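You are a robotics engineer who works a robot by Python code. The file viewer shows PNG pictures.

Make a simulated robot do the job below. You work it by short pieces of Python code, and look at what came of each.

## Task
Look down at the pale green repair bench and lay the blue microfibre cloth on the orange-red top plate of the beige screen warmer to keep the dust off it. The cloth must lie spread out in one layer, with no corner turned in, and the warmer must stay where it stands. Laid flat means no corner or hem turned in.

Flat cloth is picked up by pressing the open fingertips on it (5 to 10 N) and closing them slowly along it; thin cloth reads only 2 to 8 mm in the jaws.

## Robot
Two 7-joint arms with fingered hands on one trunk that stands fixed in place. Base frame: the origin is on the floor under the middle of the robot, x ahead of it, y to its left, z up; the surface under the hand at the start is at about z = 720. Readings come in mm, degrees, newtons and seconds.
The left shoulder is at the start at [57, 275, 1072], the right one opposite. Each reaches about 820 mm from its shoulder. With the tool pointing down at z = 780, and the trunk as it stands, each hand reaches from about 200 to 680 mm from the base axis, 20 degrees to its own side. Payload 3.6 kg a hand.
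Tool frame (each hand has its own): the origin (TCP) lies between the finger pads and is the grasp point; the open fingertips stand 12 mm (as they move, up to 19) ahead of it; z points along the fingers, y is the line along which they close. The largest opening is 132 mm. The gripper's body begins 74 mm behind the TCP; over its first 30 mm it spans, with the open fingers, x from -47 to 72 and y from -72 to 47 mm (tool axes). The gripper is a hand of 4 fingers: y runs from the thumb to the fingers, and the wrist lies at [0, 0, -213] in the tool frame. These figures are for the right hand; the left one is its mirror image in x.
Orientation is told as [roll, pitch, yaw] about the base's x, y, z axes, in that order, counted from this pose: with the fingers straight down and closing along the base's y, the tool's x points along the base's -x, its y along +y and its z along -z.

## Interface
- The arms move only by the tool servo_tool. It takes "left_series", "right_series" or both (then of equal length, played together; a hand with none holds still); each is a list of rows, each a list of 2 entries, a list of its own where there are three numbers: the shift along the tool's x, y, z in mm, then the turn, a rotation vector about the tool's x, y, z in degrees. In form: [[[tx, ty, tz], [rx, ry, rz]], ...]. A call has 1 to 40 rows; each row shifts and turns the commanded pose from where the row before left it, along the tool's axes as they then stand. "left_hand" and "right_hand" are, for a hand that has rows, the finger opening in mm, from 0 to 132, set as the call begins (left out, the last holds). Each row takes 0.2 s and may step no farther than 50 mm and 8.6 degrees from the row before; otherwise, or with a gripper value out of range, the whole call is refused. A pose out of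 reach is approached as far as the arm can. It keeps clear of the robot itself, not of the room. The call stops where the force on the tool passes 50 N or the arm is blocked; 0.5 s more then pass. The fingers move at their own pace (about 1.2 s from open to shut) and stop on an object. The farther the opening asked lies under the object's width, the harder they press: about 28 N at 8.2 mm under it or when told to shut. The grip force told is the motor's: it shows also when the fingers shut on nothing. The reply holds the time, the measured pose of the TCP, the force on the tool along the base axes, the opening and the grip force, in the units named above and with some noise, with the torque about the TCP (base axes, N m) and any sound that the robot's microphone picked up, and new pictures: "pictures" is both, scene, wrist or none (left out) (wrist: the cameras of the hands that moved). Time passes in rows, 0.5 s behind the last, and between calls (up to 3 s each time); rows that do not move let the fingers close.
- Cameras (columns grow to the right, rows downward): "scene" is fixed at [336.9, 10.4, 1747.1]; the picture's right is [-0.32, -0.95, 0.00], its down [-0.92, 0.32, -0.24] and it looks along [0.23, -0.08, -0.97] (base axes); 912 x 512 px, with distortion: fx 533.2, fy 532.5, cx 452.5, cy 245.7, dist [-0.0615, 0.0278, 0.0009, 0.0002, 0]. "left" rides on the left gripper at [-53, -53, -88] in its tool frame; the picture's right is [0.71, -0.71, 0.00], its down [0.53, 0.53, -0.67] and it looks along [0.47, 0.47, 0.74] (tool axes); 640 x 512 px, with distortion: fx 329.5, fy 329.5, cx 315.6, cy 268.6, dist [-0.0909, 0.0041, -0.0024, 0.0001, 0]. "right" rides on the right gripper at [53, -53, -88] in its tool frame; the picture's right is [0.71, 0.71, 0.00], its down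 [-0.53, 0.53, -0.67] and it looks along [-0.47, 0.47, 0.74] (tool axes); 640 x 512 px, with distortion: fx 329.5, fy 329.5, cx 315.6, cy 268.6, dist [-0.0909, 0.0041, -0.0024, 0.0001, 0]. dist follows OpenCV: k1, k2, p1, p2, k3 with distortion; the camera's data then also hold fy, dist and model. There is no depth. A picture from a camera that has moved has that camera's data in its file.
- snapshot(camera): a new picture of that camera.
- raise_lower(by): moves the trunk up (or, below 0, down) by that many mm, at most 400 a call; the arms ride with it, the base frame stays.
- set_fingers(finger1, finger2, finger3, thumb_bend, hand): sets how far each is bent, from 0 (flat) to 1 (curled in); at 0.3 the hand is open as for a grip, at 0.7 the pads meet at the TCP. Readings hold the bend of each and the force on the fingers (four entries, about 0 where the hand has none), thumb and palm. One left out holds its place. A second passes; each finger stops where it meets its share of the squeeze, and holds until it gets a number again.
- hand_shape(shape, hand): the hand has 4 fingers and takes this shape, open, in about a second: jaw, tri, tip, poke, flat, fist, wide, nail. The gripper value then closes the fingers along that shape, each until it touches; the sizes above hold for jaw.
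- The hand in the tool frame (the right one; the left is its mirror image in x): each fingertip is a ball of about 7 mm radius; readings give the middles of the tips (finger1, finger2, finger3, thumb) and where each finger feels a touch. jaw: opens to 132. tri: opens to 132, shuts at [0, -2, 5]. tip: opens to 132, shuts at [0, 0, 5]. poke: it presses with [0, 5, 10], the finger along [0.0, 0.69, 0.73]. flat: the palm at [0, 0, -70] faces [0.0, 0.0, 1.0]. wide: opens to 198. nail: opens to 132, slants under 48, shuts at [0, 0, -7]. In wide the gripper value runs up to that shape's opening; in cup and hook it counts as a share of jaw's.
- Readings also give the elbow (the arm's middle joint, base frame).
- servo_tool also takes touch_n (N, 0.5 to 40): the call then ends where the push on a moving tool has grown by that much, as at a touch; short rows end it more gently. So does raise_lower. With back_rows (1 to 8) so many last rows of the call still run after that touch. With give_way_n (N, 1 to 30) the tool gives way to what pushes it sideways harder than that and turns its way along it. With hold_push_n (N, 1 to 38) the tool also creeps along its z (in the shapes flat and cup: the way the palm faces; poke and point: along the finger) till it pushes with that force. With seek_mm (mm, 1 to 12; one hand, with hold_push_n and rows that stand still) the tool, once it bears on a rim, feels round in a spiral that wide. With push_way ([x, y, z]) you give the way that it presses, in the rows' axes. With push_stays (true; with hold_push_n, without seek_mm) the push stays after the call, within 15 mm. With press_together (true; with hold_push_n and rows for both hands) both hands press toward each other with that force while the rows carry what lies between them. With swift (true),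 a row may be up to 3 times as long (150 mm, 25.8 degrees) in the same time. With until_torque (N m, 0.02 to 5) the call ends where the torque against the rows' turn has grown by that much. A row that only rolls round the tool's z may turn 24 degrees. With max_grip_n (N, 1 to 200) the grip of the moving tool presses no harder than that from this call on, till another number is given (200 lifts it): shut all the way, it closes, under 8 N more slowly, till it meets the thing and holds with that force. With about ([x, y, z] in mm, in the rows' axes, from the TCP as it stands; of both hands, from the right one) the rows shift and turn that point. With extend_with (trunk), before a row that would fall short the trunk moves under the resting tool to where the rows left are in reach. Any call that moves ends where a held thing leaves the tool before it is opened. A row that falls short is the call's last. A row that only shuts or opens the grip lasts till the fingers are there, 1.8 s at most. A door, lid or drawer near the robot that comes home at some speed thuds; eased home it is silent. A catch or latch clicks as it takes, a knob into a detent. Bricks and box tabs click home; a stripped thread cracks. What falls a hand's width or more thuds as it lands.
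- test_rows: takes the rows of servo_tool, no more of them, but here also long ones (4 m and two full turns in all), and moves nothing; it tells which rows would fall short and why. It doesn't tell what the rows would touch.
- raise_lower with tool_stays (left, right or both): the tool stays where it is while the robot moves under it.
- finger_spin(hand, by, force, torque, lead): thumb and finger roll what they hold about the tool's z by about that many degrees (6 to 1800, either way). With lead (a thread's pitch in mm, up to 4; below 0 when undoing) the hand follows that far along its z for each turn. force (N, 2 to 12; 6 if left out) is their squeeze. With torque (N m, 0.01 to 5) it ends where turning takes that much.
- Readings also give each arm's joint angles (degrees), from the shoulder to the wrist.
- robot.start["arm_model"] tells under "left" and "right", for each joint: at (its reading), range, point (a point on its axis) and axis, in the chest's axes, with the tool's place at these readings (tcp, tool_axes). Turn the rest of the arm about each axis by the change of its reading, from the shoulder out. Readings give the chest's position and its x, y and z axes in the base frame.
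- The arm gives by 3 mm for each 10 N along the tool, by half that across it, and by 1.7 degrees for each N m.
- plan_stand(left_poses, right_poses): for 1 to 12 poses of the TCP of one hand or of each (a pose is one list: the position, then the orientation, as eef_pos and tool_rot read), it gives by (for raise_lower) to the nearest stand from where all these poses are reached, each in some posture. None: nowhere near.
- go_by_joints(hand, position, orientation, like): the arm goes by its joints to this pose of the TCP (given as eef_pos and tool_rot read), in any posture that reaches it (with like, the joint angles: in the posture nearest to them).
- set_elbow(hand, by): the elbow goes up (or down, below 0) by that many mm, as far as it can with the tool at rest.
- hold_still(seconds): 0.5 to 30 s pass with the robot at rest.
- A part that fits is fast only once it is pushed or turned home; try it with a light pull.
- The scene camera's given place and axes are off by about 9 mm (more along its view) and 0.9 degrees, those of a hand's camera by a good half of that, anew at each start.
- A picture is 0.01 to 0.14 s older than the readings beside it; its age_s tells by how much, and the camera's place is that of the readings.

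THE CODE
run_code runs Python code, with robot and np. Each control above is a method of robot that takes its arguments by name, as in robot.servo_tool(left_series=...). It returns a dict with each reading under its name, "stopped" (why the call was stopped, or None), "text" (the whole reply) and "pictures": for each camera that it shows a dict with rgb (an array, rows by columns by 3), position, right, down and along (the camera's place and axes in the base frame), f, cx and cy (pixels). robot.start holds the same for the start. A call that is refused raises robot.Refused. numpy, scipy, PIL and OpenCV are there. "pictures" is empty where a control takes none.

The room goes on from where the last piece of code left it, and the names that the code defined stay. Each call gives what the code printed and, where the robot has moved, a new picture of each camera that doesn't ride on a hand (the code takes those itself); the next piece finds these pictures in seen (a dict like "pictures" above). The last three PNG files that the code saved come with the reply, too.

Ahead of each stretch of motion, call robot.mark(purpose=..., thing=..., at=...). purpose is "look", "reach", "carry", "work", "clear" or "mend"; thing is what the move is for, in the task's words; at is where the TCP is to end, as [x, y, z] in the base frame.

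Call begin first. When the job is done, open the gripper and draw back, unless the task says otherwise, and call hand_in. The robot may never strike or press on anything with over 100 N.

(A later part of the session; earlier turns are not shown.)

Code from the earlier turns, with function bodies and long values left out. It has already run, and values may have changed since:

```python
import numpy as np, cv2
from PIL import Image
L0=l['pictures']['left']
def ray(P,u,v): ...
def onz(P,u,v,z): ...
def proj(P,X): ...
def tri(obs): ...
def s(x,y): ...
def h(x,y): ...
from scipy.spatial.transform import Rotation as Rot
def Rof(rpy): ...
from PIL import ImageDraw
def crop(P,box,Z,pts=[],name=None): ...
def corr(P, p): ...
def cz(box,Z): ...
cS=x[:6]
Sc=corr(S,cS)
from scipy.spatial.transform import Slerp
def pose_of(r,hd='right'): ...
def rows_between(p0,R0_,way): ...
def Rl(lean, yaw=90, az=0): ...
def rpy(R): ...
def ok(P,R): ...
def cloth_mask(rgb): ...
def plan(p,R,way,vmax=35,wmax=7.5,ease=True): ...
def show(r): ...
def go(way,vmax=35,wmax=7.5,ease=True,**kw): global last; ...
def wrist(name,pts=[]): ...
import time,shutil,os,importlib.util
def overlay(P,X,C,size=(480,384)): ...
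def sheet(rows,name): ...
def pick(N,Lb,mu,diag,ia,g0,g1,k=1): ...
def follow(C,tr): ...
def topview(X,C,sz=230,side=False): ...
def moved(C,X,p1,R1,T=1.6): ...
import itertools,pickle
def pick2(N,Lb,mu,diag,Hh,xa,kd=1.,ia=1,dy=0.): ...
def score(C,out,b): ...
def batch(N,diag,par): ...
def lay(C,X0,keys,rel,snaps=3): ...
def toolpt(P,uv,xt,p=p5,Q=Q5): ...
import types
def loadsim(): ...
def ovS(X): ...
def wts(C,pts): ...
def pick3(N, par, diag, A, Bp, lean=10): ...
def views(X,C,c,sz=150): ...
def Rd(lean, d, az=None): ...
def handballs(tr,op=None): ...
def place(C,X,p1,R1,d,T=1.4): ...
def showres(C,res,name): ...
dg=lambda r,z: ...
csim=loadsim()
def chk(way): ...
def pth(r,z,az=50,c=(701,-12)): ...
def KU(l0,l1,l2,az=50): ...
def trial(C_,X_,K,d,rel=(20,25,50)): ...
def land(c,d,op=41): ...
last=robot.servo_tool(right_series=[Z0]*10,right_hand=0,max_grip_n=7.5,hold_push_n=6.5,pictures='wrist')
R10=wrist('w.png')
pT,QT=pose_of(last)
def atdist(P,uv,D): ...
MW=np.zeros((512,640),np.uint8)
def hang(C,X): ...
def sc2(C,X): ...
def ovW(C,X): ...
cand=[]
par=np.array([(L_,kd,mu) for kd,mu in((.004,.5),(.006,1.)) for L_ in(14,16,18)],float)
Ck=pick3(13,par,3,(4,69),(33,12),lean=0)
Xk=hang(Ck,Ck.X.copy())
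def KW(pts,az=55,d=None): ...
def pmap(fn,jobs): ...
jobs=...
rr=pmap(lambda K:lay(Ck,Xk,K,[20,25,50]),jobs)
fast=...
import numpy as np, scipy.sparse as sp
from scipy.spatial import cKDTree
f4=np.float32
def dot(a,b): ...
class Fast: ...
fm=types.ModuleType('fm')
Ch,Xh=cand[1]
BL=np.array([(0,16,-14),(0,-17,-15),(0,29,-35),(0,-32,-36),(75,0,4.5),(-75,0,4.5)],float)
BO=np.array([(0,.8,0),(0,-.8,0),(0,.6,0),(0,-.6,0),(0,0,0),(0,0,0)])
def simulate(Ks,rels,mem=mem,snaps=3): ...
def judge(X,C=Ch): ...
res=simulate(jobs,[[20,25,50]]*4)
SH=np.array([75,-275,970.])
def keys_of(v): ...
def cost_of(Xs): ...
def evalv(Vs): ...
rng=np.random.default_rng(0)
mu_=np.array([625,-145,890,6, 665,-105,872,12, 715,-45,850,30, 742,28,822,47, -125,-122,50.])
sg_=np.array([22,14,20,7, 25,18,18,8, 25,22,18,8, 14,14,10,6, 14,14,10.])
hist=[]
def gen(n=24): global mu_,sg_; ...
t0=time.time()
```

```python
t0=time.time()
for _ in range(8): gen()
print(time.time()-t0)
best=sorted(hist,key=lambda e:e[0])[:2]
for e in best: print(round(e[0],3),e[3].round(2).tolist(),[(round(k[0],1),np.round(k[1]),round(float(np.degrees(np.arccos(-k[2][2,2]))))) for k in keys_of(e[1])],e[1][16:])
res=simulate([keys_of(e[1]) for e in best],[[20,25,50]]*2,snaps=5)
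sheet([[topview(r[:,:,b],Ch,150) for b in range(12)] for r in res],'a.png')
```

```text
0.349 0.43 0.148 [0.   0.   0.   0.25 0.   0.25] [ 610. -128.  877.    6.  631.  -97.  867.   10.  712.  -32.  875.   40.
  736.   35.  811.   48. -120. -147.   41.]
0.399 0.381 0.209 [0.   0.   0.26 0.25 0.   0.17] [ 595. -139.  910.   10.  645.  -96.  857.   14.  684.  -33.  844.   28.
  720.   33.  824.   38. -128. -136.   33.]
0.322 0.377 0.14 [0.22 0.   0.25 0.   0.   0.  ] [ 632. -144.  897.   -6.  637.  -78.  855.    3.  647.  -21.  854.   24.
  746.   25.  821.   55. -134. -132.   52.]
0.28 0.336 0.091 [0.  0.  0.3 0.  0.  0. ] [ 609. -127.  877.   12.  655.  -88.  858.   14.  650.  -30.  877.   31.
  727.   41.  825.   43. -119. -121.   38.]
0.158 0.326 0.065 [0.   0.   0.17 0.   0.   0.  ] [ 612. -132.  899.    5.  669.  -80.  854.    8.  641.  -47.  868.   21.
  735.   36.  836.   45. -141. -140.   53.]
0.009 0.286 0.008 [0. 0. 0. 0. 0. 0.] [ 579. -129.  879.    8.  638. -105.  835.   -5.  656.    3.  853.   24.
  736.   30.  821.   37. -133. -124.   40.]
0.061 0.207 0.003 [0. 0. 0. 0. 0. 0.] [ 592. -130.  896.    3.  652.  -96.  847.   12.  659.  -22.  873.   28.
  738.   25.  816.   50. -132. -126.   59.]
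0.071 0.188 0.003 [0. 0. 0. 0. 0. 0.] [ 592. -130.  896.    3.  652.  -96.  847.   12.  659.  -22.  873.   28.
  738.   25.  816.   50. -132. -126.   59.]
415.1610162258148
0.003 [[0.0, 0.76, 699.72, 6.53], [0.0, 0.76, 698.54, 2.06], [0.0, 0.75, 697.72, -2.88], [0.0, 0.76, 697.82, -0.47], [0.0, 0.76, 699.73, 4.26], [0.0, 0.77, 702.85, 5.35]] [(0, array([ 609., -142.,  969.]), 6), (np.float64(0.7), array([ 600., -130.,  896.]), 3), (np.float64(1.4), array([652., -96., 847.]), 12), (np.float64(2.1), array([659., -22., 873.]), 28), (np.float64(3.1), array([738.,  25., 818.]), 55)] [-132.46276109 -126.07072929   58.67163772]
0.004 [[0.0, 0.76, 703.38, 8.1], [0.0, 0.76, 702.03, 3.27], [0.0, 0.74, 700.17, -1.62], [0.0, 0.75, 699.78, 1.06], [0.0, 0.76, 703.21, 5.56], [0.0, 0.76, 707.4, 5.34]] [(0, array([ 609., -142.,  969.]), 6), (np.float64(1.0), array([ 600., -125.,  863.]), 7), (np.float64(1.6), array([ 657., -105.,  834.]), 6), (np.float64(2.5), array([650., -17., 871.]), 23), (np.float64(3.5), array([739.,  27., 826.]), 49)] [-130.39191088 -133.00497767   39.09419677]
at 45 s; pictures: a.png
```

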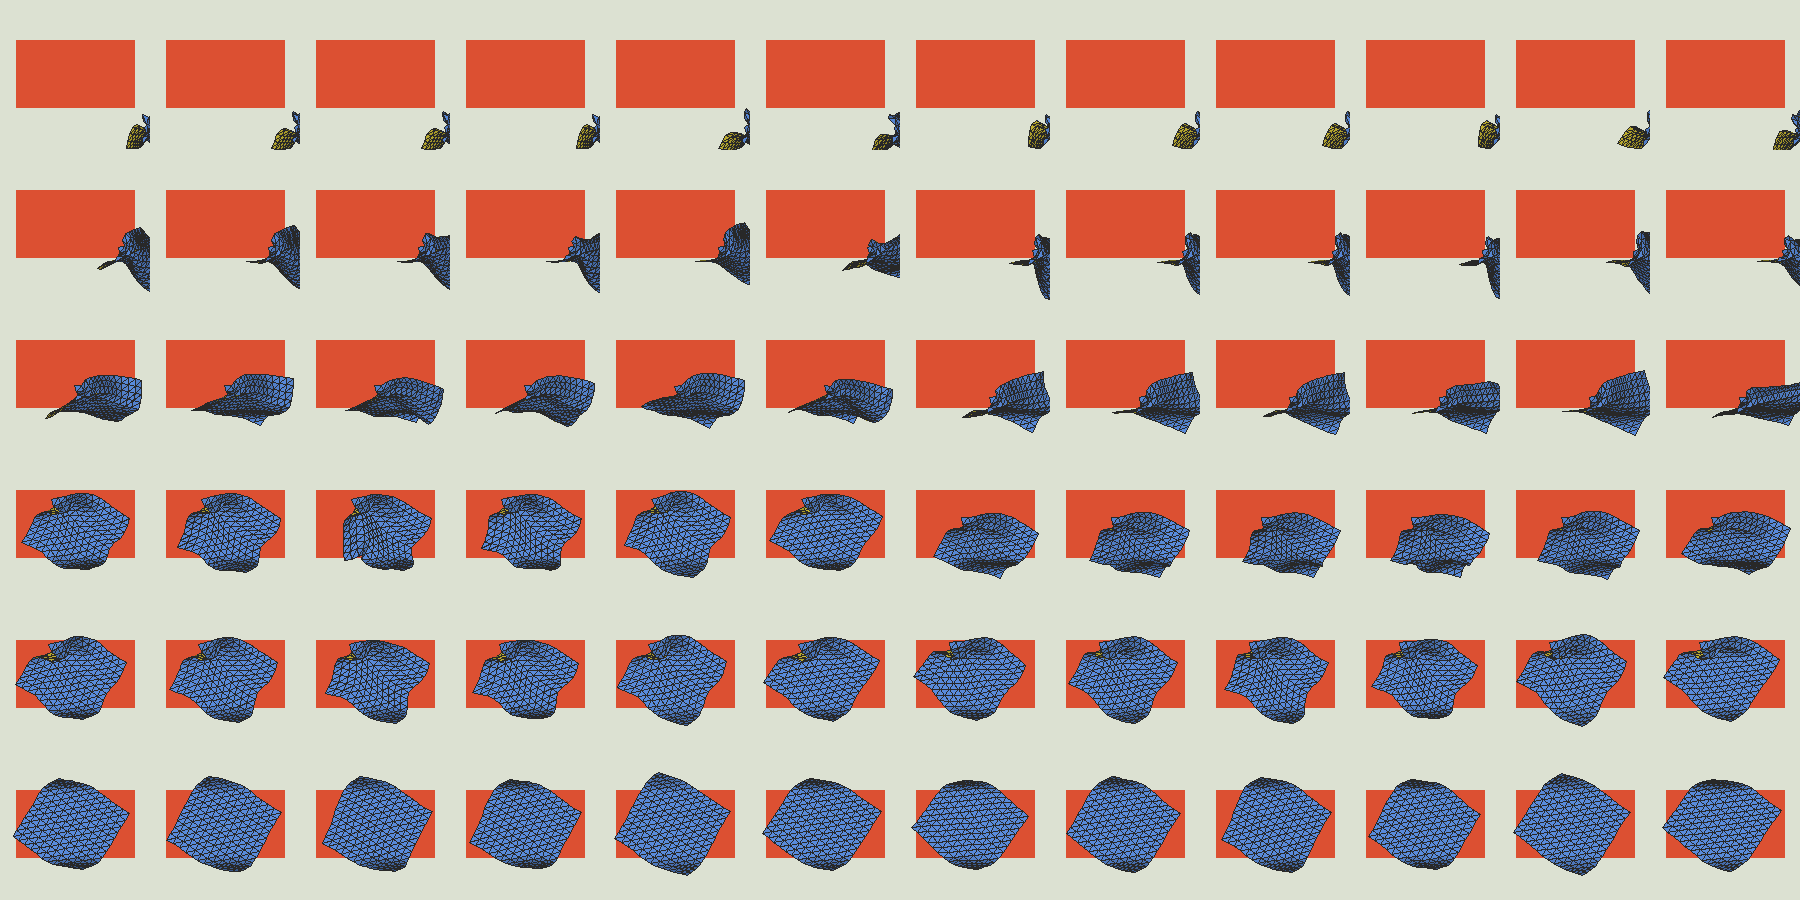

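```python
def keys_of(v):
    Pn=v[:20].reshape(5,4).copy(); K=[(0,pT,QT)]; t=0
    Pn[0,0]=np.clip(Pn[0,0],608,760); Pn[:,2]=np.clip(Pn[:,2],813,975); Pn[:,3]=np.clip(Pn[:,3],-10,62)
    for i,(x_,y_,z_,l_) in enumerate(Pn):
        d=max(v[20]+(v[21]-v[20])*i/4,-126); az=np.clip(v[22],25,65); p=np.array([x_,y_,z_])
        for _ in range(200):
            R=Rd(l_,d,az); w=p-213*R[:,2]
            if np.linalg.norm(w-SH)<=594: break
            if l_<62: l_+=1
            else: p=p-(w-SH)/np.linalg.norm(w-SH)*[2,2,0]
        low=min((p+R@b)[2] for b in BL[2:])
        if low<811 and i>0: p=p+[0,0,811-low]
        t+=max(np.linalg.norm(p-K[-1][1])/100,.35); K.append((t,p,R))
    return K
def angle(X,C=Ch):
    a=(X[:,0]-X[:,0].mean())+1j*(X[:,1]-X[:,1].mean()); r=C.rest-C.rest.mean(0); b=r[:,0]+1j*r[:,1]
    return (np.degrees(np.angle((a*b.conj()).sum()))+45)%90-45
def cost_of(Xs):
    J=np.array([list(judge(Xs[:,:,b]))+[angle(Xs[:,:,b])] for b in range(Xs.shape[2])]); J=np.nan_to_num(J,nan=45)
    return J[:,0]+.15*(J[:,0]>.005)+np.minimum(((J[:,2]-700.5)/60)**2*.5+((J[:,3]+5)/120)**2*.5,.4)+.13*(J[:,4]/30)**2,J
def rmem(n=6): return [(rng.choice([3,4,4,5,9,10]),L_,k_,m_) for L_,k_,m_ in zip(rng.permutation(np.linspace(13,17.5,n)),np.exp(rng.uniform(np.log(.003),np.log(.012),n)),rng.permutation(np.linspace(.45,1.05,n)))]
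def evalv(a):
    Vs,me=a; r=simulate([keys_of(v) for v in Vs],[[20,25,50]]*len(Vs),me,snaps=1); c,J=cost_of(r[-1]); return c.reshape(len(Vs),-1),J.reshape(len(Vs),-1,5)
mu_=np.array([608,-132,885,4, 652,-100,846,8, 658,-40,865,24, 722,-5,840,40, 735,38,822,50, -126,-124,50.])
sg_=np.array([10,10,14,5, 12,12,12,5, 14,16,14,6, 18,18,14,7, 12,12,8,5, 8,10,8.])
hist=[]
def gen(n=28):
    global mu_,sg_
    Vs=mu_+sg_*rng.standard_normal((n,len(mu_))); Vs[0]=mu_; me=rmem()
    o=pmap(evalv,[(Vs[:n//2],me),(Vs[n//2:],me)]); c=np.r_[o[0][0],o[1][0]]; J=np.r_[o[0][1],o[1][1]]
    hist.extend([(ci.mean(),v,ci,j) for ci,v,j in zip(c,Vs,J)])
    el=sorted(hist[-n:],key=lambda e:e[0])[:7]; E=np.array([e[1] for e in el])
    mu_=.3*mu_+.7*E.mean(0); sg_=np.maximum(.8*sg_+.2*E.std(0),4)
    print(round(c[0].mean(),3),J[0][:,0].round(2),J[0][:,4].round(0),round(np.median(c.mean(1)),3),round(el[0][0],3),mu_.round(0).tolist())
t0=time.time()
for _ in range(8): gen()
print(time.time()-t0)
```

```text
0.236 [0.17 0.25 0.25 0.   0.   0.  ] [-16. -16. -13. -21. -21. -16.] 0.346 0.183 [608.0, -135.0, 891.0, 4.0, 654.0, -101.0, 851.0, 6.0, 652.0, -44.0, 866.0, 23.0, 728.0, -18.0, 837.0, 41.0, 738.0, 40.0, 820.0, 49.0, -125.0, -128.0, 52.0]
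0.156 [0.   0.1  0.   0.25 0.   0.  ] [-15. -14. -14. -11. -17. -17.] 0.37 0.156 [609.0, -132.0, 894.0, 3.0, 650.0, -98.0, 845.0, 6.0, 650.0, -44.0, 861.0, 24.0, 727.0, -20.0, 836.0, 41.0, 731.0, 42.0, 820.0, 51.0, -126.0, -128.0, 52.0]
0.201 [0.03 0.25 0.   0.27 0.   0.  ] [-11. -16. -14. -16. -11. -12.] 0.308 0.162 [610.0, -133.0, 891.0, 3.0, 646.0, -102.0, 842.0, 8.0, 647.0, -46.0, 856.0, 23.0, 728.0, -19.0, 833.0, 40.0, 729.0, 39.0, 823.0, 52.0, -128.0, -125.0, 55.0]
0.086 [0.   0.   0.17 0.   0.   0.  ] [-12. -14. -12. -17. -15. -15.] 0.273 0.086 [613.0, -131.0, 891.0, 4.0, 648.0, -102.0, 839.0, 7.0, 648.0, -42.0, 848.0, 24.0, 724.0, -18.0, 833.0, 39.0, 729.0, 38.0, 822.0, 53.0, -131.0, -126.0, 56.0]
0.089 [0.17 0.   0.   0.   0.   0.  ] [-12. -17. -16. -16. -16. -12.] 0.242 0.089 [613.0, -130.0, 890.0, 5.0, 649.0, -100.0, 837.0, 5.0, 648.0, -38.0, 846.0, 22.0, 721.0, -25.0, 834.0, 40.0, 734.0, 34.0, 823.0, 56.0, -129.0, -123.0, 55.0]
0.175 [0.   0.   0.25 0.17 0.   0.  ] [-16. -23. -20. -14. -20. -16.] 0.226 0.117 [612.0, -128.0, 891.0, 7.0, 650.0, -95.0, 831.0, 5.0, 649.0, -33.0, 847.0, 21.0, 718.0, -21.0, 840.0, 39.0, 735.0, 32.0, 823.0, 57.0, -128.0, -127.0, 54.0]
0.112 [0.   0.16 0.   0.   0.   0.  ] [-22. -16. -17. -17. -20. -23.] 0.189 0.086 [612.0, -128.0, 892.0, 8.0, 652.0, -97.0, 829.0, 4.0, 649.0, -33.0, 848.0, 20.0, 720.0, -21.0, 839.0, 41.0, 736.0, 36.0, 823.0, 58.0, -127.0, -125.0, 55.0]
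0.161 [0.   0.13 0.   0.16 0.   0.  ] [-18. -23. -19. -17. -18. -18.] 0.215 0.053 [611.0, -127.0, 890.0, 8.0, 653.0, -106.0, 825.0, 2.0, 651.0, -33.0, 848.0, 23.0, 719.0, -26.0, 843.0, 41.0, 737.0, 40.0, 823.0, 57.0, -126.0, -126.0, 53.0]
550.2797482013702
at 45 s; pictures: none, as the robot has not moved
```

```python
t0=time.time()
for _ in range(3): gen()
Kb=keys_of(mu_); print([(round(float(k[0]),1),np.round(k[1]).tolist(),round(float(np.degrees(np.arccos(-k[2][2,2]))))) for k in Kb],mu_[20:])
me=rmem(12)
o=pmap(lambda j: simulate([Kb],[[20,25,50]],me,snaps=6) if j==0 else lay(Ck,Xk,Kb,[20,25,50],snaps=5),[0,1])
print(np.round(me,3)); print(cost_of(o[0][-1])[1].round(2))
sheet([[topview(r[:,:,b],Ch,150) for b in range(12)] for r in o[0]],'a.png')
sheet([[topview(r[:,:,b],Ck,150) for b in range(6)]+[topview(r[:,:,b],Ck,150,True) for b in range(6)] for r in o[1]],'b.png')
print(time.time()-t0)
```

```text
0.111 [0.   0.   0.15 0.   0.   0.  ] [-16. -20. -17. -16. -15. -17.] 0.167 0.058 [610.0, -128.0, 884.0, 9.0, 650.0, -104.0, 824.0, 2.0, 651.0, -32.0, 847.0, 22.0, 721.0, -33.0, 847.0, 41.0, 736.0, 41.0, 824.0, 58.0, -127.0, -125.0, 53.0]
0.06 [0. 0. 0. 0. 0. 0.] [-14. -15. -15. -17. -18. -13.] 0.159 0.06 [609.0, -127.0, 885.0, 9.0, 649.0, -106.0, 824.0, 4.0, 650.0, -33.0, 847.0, 23.0, 719.0, -33.0, 849.0, 41.0, 739.0, 42.0, 823.0, 58.0, -127.0, -125.0, 53.0]
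0.107 [0.   0.   0.   0.   0.   0.08] [-19. -13. -17. -15. -14. -18.] 0.189 0.085 [608.0, -125.0, 888.0, 10.0, 652.0, -108.0, 822.0, 3.0, 649.0, -33.0, 846.0, 23.0, 722.0, -27.0, 848.0, 41.0, 738.0, 40.0, 822.0, 57.0, -126.0, -126.0, 55.0]
[(0.0, [609.0, -142.0, 969.0], 6), (0.8, [608.0, -125.0, 888.0], 10), (1.6, [652.0, -108.0, 822.0], 4), (2.4, [649.0, -33.0, 846.0], 23), (3.2, [722.0, -27.0, 848.0], 41), (3.9, [738.0, 40.0, 822.0], 57)] [-126.15379151 -125.83280718   54.69947839]
[[ 3.    13.409  0.01   0.614]
 [ 4.    17.5    0.004  0.941]
 [ 9.    16.682  0.007  1.05 ]
 [10.    16.273  0.009  0.832]
 [ 4.    14.636  0.007  0.723]
 [ 9.    14.227  0.011  0.505]
 [ 3.    13.818  0.003  0.45 ]
 [ 5.    13.     0.009  0.668]
 [ 3.    17.091  0.008  0.777]
 [ 9.    15.045  0.004  0.886]
 [10.    15.455  0.01   0.559]
 [ 5.    15.864  0.01   0.995]]
[[  0.     0.75 713.36  11.38 -17.63]
 [  0.     0.75 708.8    3.89 -13.84]
 [  0.     0.76 709.37   7.06 -17.04]
 [  0.     0.75 712.62   7.79 -14.92]
 [  0.     0.75 711.51   8.39 -15.7 ]
 [  0.     0.74 714.5   12.51 -18.42]
 [  0.     0.76 706.92  10.78 -19.87]
 [  0.     0.75 712.    10.3  -17.26]
 [  0.     0.75 713.24   8.33 -14.93]
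 [  0.     0.75 706.93   4.31 -15.53]
 [  0.     0.74 714.47  11.21 -17.05]
 [  0.     0.76 710.73   7.   -16.18]]
284.79909491539
at 45 s; pictures: a.png, b.png
```

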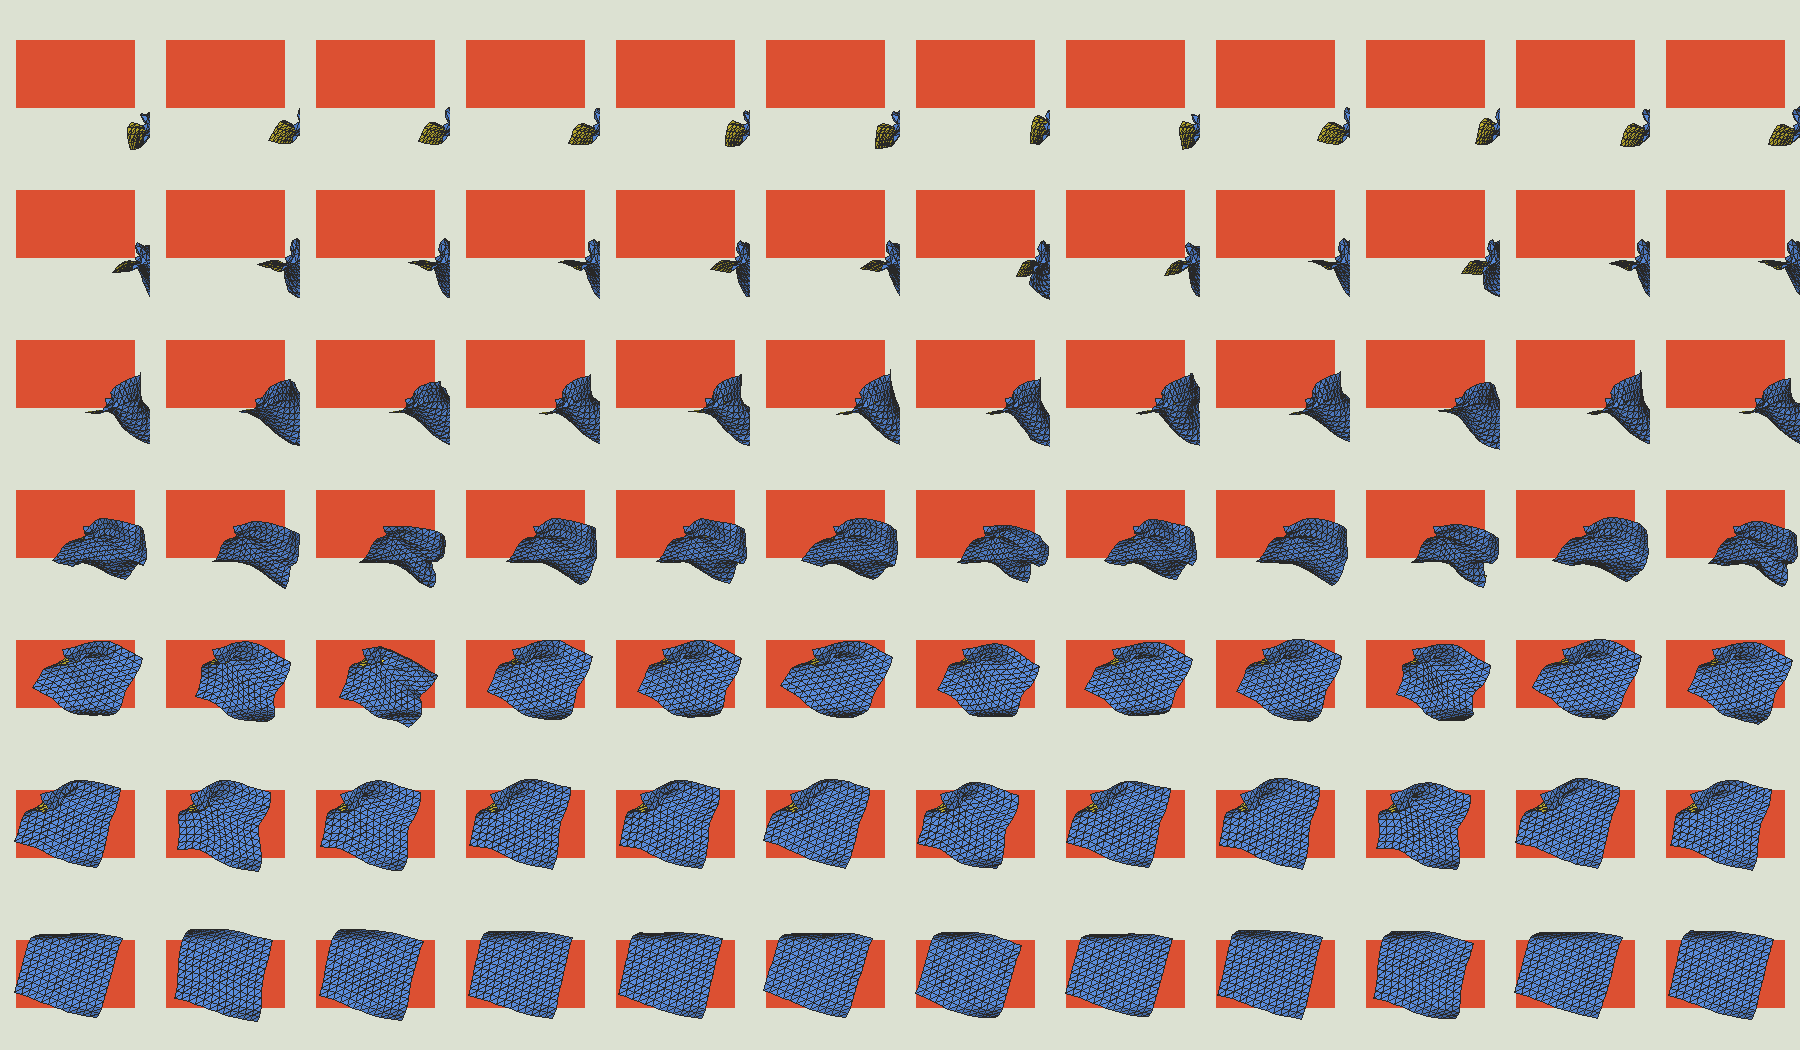

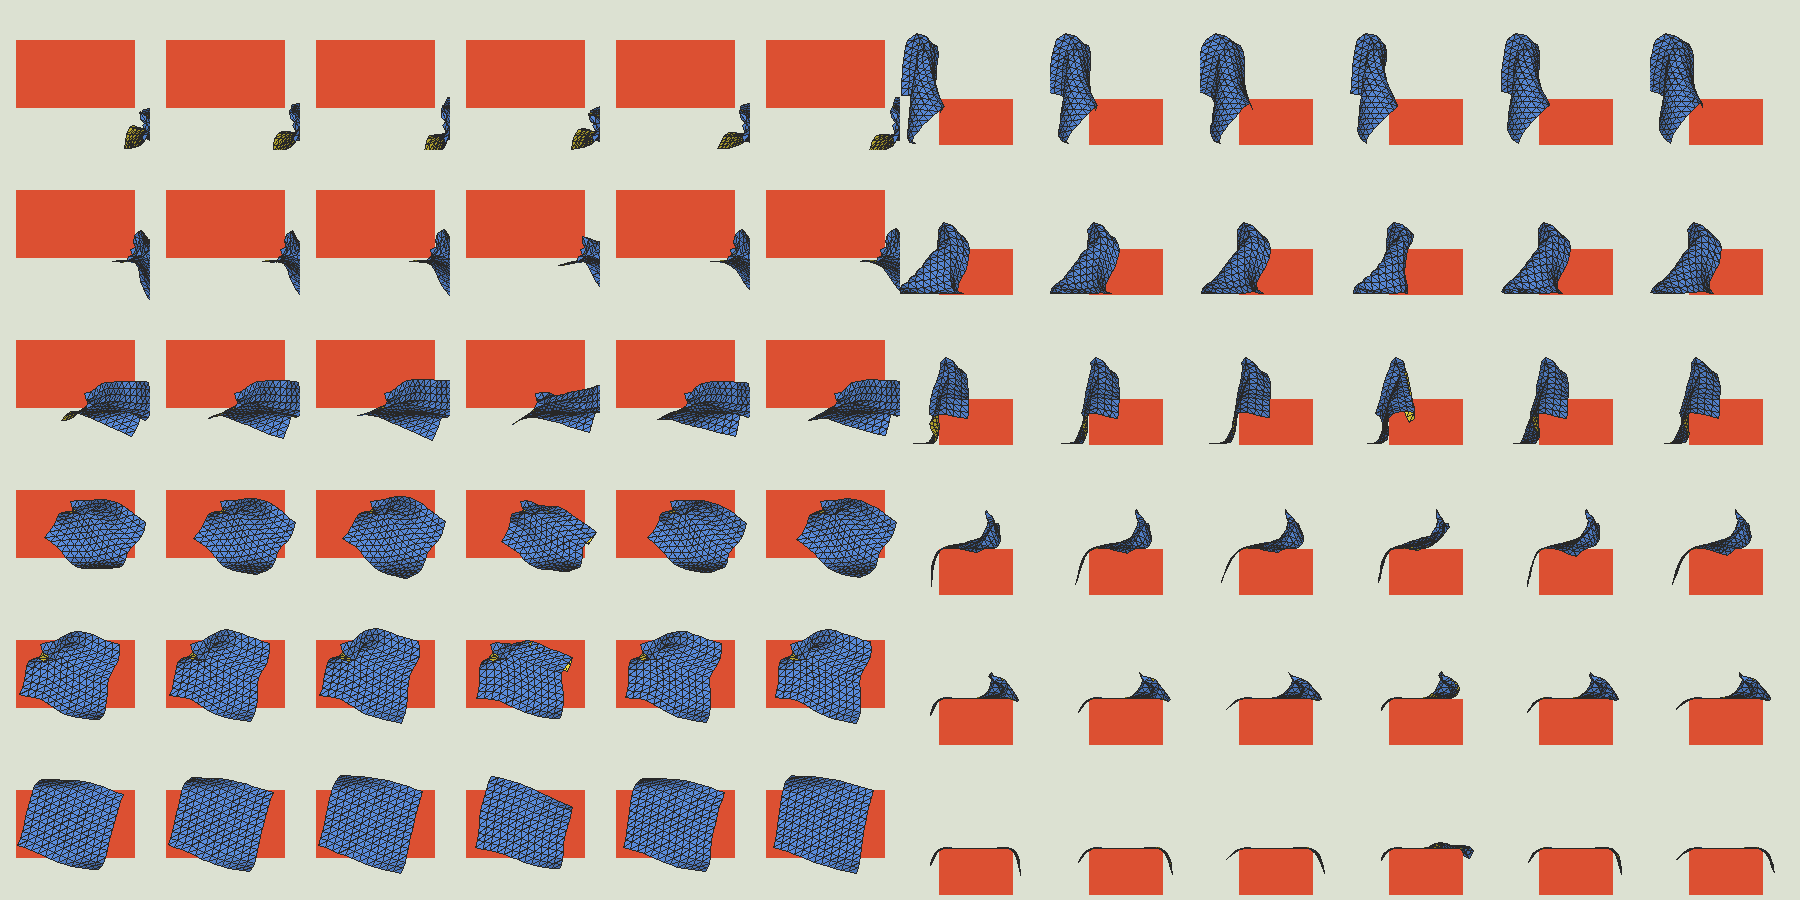

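```python
def rows_keys(p,R,K,step=.2):
    ts=np.array([k[0] for k in K]); Ps=np.array([p]+[k[1] for k in K[1:]],float); sl=Slerp(ts,Rot.from_matrix(np.array([R]+[k[2] for k in K[1:]])))
    n=int(np.ceil(ts[-1]/step)); tt=np.linspace(0,ts[-1],n+1)[1:]
    return rows_between(p,R,[(np.array([np.interp(t,ts,Ps[:,k]) for k in range(3)]),sl(t).as_matrix()) for t in tt])
Rn=robot.snapshot(camera='right')['pictures']['right']
m_new=cloth_mask(Rn['rgb'])[MW>0].mean(); m_old=cloth_mask(R10['rgb'])[MW>0].mean(); print(m_new,m_old)
crop(Rn,(0,0,640,512),1,[],'a.png')
rows=rows_keys(*pose_of(last),Kb[:5]); t=robot.test_rows(right_series=rows_keys(*pose_of(last),Kb))['text']; print(len(rows),t)
if m_new>.85*m_old and t.startswith('every'):
    robot.mark(purpose='carry',thing='blue microfibre cloth',at=[730,32,822])
    last=robot.servo_tool(right_series=rows); show(last)
    R11=wrist('w.png'); S11=robot.snapshot(camera='scene')['pictures']['scene']; crop(S11,(320,110,520,290),6,[],'b.png')
```

```text
0.8715492622560685 0.901059019514517
16 every row is in reach
right fingertips at the last pose, as now bent (base frame): [[802.0, -3.0, 819.0], [739.0, 40.0, 814.0], [679.0, 85.0, 821.0], [742.0, 45.0, 823.0]]
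stopped None
time_s 52.0
right_eef_pos [721.6, -28.2, 847.3]
right_tool_rot [-40.7, -0.5, 144.4]
right_wrist_force [0.5, 0.8, -0.4]
right_grip_width 0.3
right_grip_force 19.5
right_fingertips [[77.3, -0.4, 3.6], [0.5, 6.7, 6.0], [-75.2, 0.0, 4.8], [-0.1, -5.2, 6.4]]
right_finger forces [0.1, 0.0, 0.0, 0.0, 0.0, 0.0]
right_joint angles [98.2, 25.8, -68.8, 39.9, 104.2, -56.4, 155.5]
chest position [31.9, -0.5, 961.6]
at 52 s; pictures: scene, a.png, w.png, b.png
```

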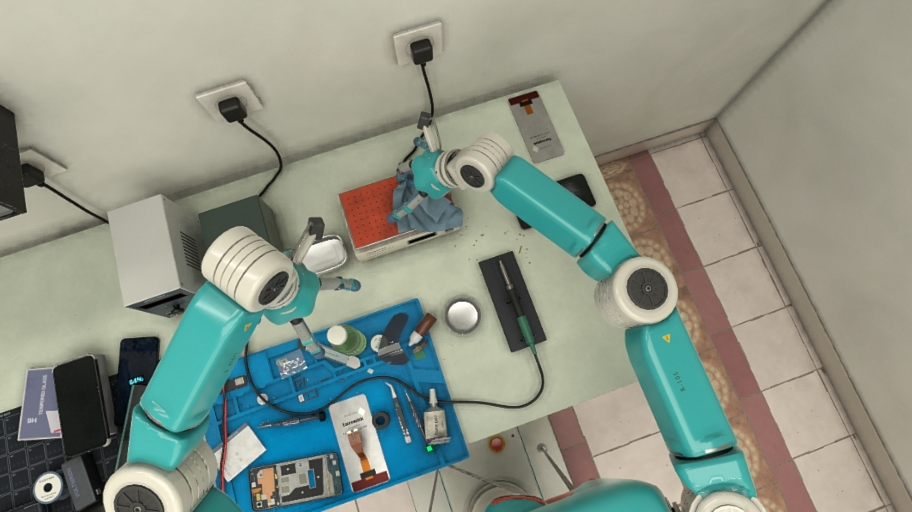

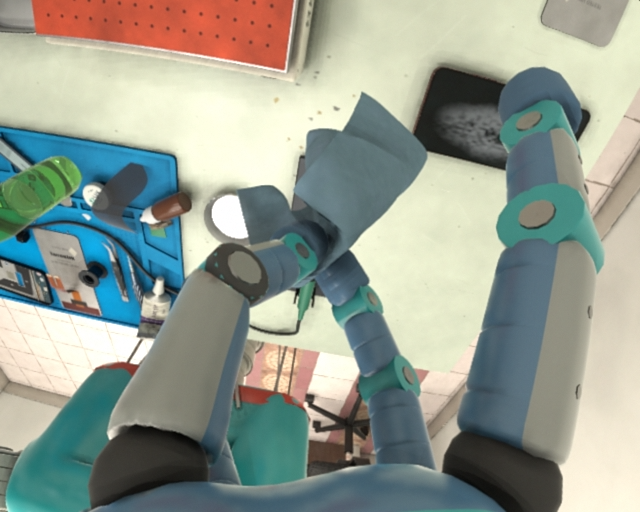

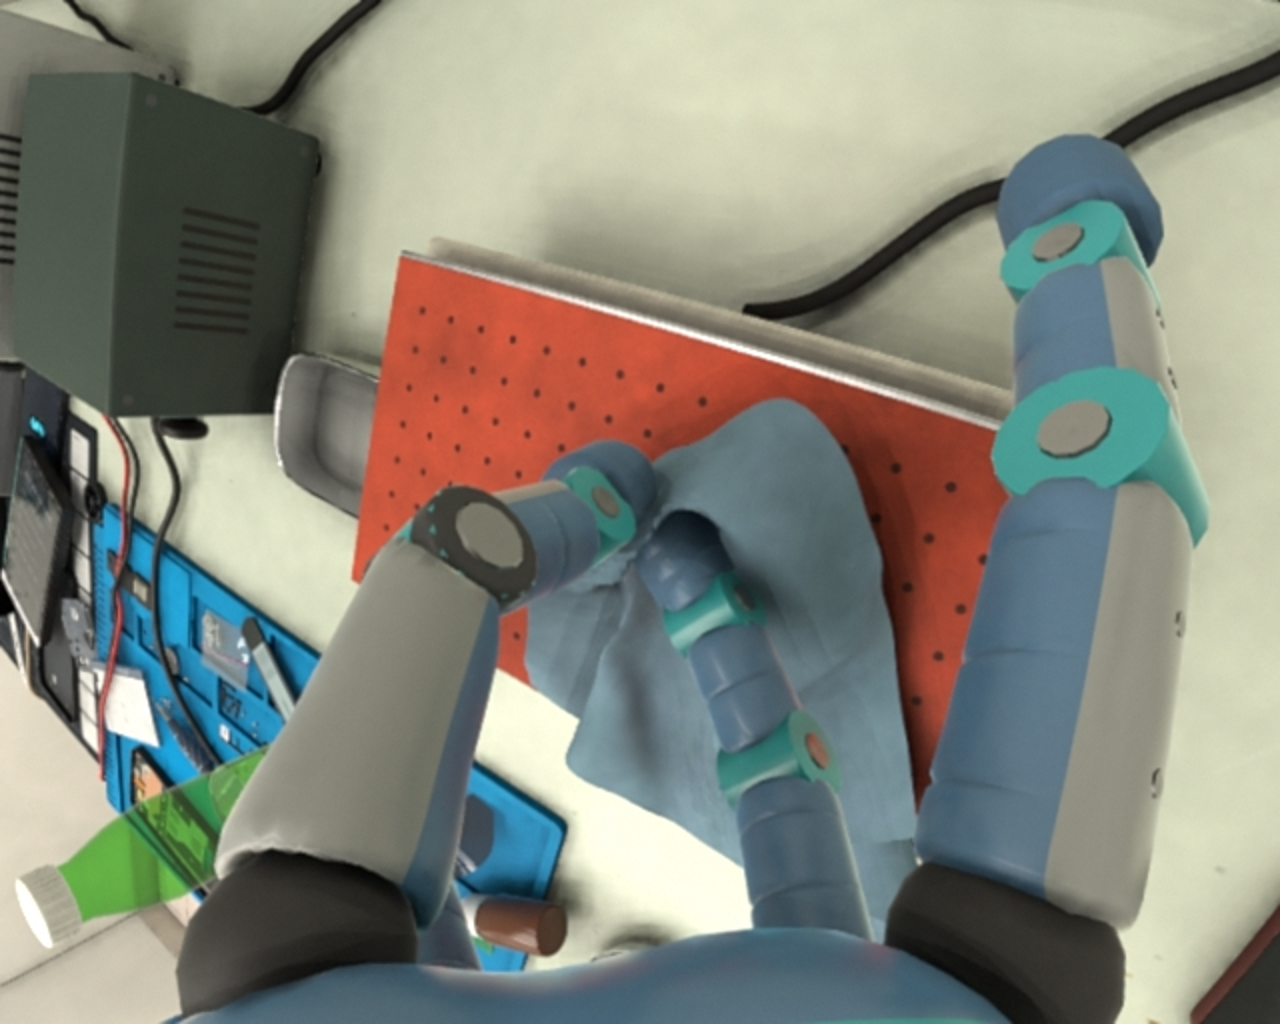

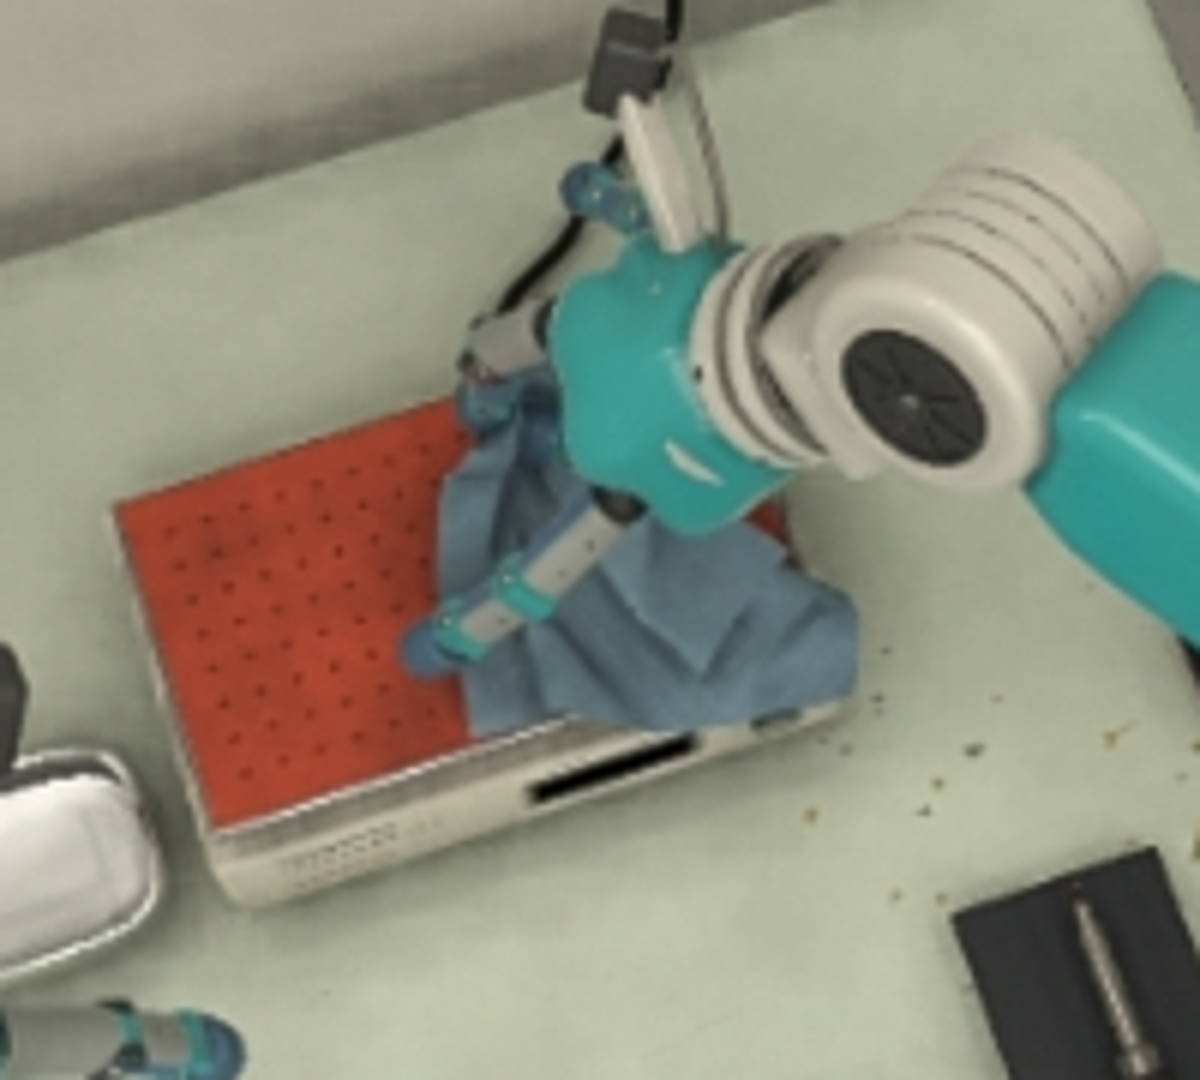

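```python
S11c=corr(S11,cS); q=cz((320,110),6)
for n,p in dict(NR=(470,738),FR=(855,690),r2=(855,605),FL=(785,550),nearmid=(690,730),left=(440,480),pleat=(705,668)).items(): print(n,onz(S11c,*q(*p),798).round(0))
for n,p in dict(bulge=(780,400),e1=(880,560),e2=(915,830),NR=(530,680),pl=(568,762),pFL=(402,255),pNL=(353,580)).items(): print('w',n,onz(R11,*h(*p),797).round(0))
def ortho(P,z=797,sc=4,x0=590,x1=810,y0=-150,y1=130,gain=1.6):
    ys=np.arange(y1,y0,-1/sc); xs=np.arange(x1,x0,-1/sc); G=np.stack([*np.meshgrid(xs,ys,indexing='ij'),np.full((len(xs),len(ys)),z)],-1)
    uv=proj(P,G.reshape(-1,3)).reshape(len(xs),len(ys),2).astype(np.float32)
    im=cv2.remap(np.asarray(P['rgb'],np.float32),uv[...,0],uv[...,1],cv2.INTER_CUBIC); im=Image.fromarray(np.clip((im-25)*gain,0,255).astype(np.uint8)); d=ImageDraw.Draw(im)
    for xx in range(600,x1,50):
        for yy in range(-150,y1,50):
            u,v=(y1-yy)*sc,(x1-xx)*sc; d.line((u-5,v,u+5,v),fill='yellow'); d.line((u,v-5,u,v+5),fill='yellow'); d.text((u+4,v+3),f'{xx},{yy}',fill='yellow')
    return im
P=dict(S11c); P['rgb']=(S11['rgb'].astype(float)+seen['scene']['rgb'])/2
ortho(P).save('a.png'); ortho(R11).save('b.png')
```

```text
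NR [647.  15. 798.]
FR [ 623. -102.  798.]
r2 [ 649. -111.  798.]
FL [673. -96. 798.]
nearmid [627. -50. 798.]
left [731.  -2. 798.]
pleat [645. -60. 798.]
w bulge [746. -31. 797.]
w e1 [720. -64. 797.]
w e2 [663. -96. 797.]
w NR [647.  15. 797.]
w pl [628.  -5. 797.]
w pFL [754.  93. 797.]
w pNL [645.  94. 797.]
at 52 s; pictures: a.png, b.png
```

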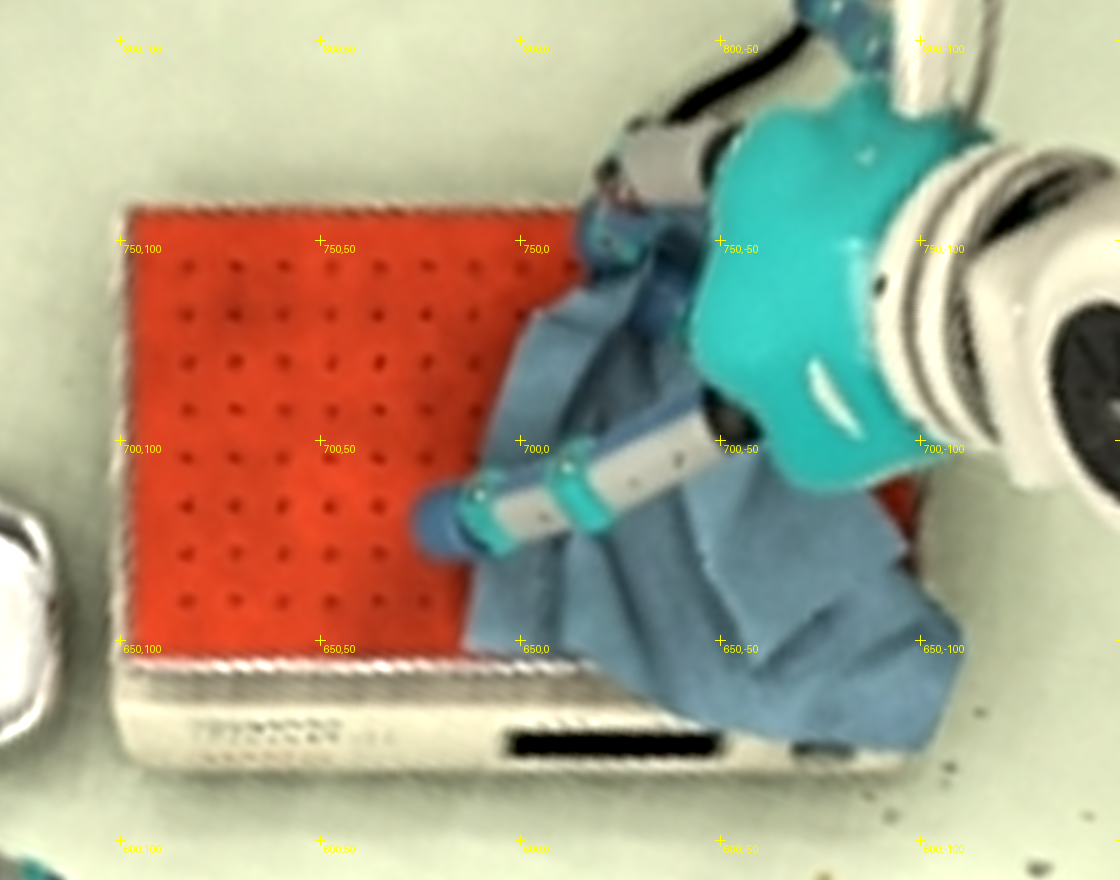

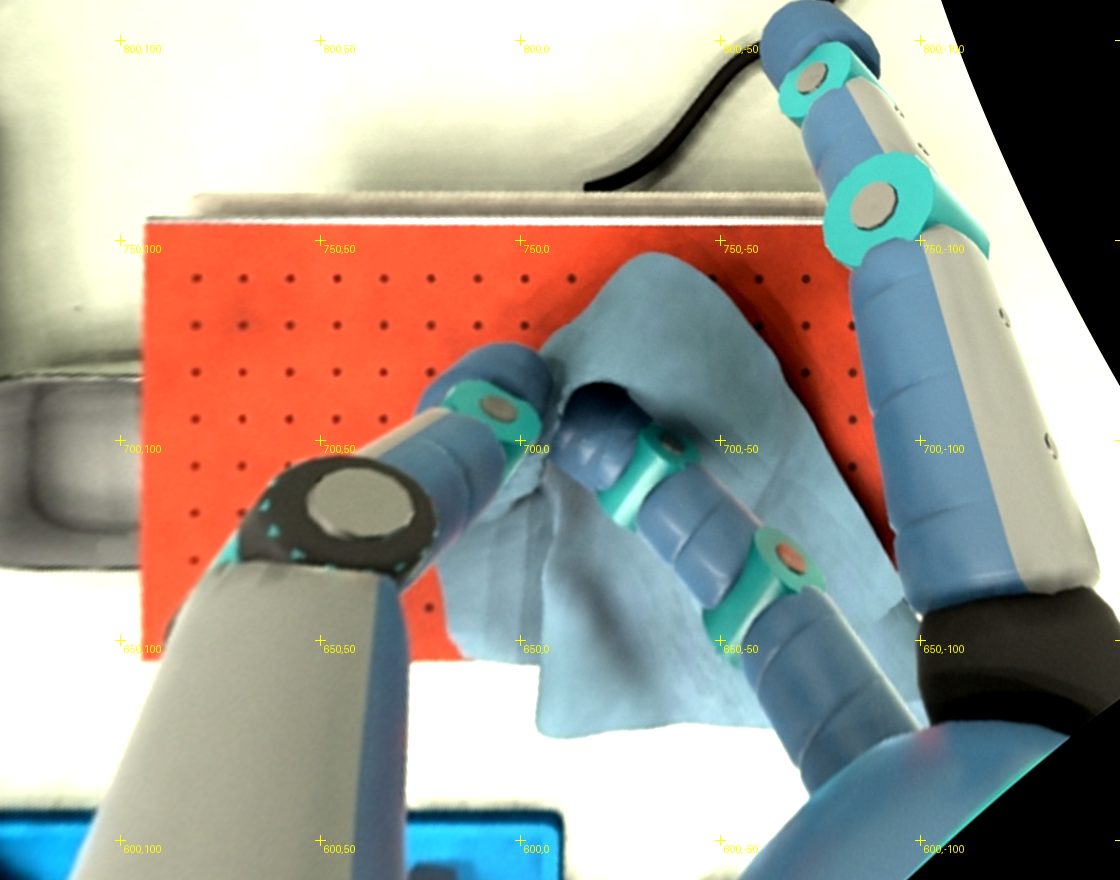

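```python
print('bottle cap',tri([(Sc,*cz((200,200),6)(820,812)),(L0,*h(720,235))]),tri([(Sc,*cz((200,200),6)(820,812)),(R11,*h(35,910))]))
print('bottle foot',onz(R10,*h(130,355),723).round(0))
print('supply foot near',onz(R11,*h(272,413),720).round(0),'foot far',onz(R11,*h(318,138),720).round(0))
f_=onz(R11,*h(272,413),720)
for z_ in (800,820,840,860): print(z_,onz(R11,*h(110,416),z_).round(0),onz(R11,*h(133,74),z_).round(0),onz(S11c,261,196,z_).round(0))
for z_ in (860,890,920): print('white box',z_,onz(S11c,163,194,z_).round(0),onz(S11c,182,289,z_).round(0))
print('warmer body far corner',[onz(R11,*h(433,238),z_).round(0) for z_ in(770,780,790)])
print('warmer body near corner',[onz(R10,*h(590,168),z_).round(0) for z_ in(770,780,790)],'plate',onz(R10,*h(572,147),795).round(0))
crop(S11,(90,170,400,400),4,[],'a.png')
print(last['left_eef_pos'],last['left_tool_rot'],last['left_joint angles'],last['chest position'],last['chest axes'])
```

```text
bottle cap (array([491.3, 157.5, 879.2]), [2.2, 2.2]) (array([490. , 158.6, 885.8]), [0.1, 0.1])
bottle foot [483. 162. 723.]
supply foot near [655. 260. 720.] foot far [798. 250. 720.]
800 [652. 269. 800.] [800. 268. 800.] [802. 238. 800.]
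820 [666. 223. 820.] [794. 222. 820.] [792. 233. 820.]
840 [681. 176. 840.] [788. 175. 840.] [782. 228. 840.]
860 [695. 130. 860.] [782. 129. 860.] [773. 223. 860.]
white box 860 [837. 390. 860.] [655. 392. 860.]
white box 890 [820. 377. 890.] [644. 378. 890.]
white box 920 [803. 364. 920.] [634. 365. 920.]
warmer body far corner [array([762., 109., 770.]), array([762.,  99., 780.]), array([762.,  89., 790.])]
warmer body near corner [array([ 632., -104.,  770.]), array([ 633., -105.,  780.]), array([ 635., -106.,  790.])] plate [641. -99. 795.]
[530.8, 170.1, 993.0] [-0.1, 0.2, 0.0] [109.7, 46.1, -59.1, 71.9, -78.6, 114.5, -35.6] [31.9, -0.5, 961.6] [[0.9888, 0.0, -0.1491], [0.0, 1.0, 0.0001], [0.1491, -0.0001, 0.9888]]
at 52 s; pictures: a.png
```

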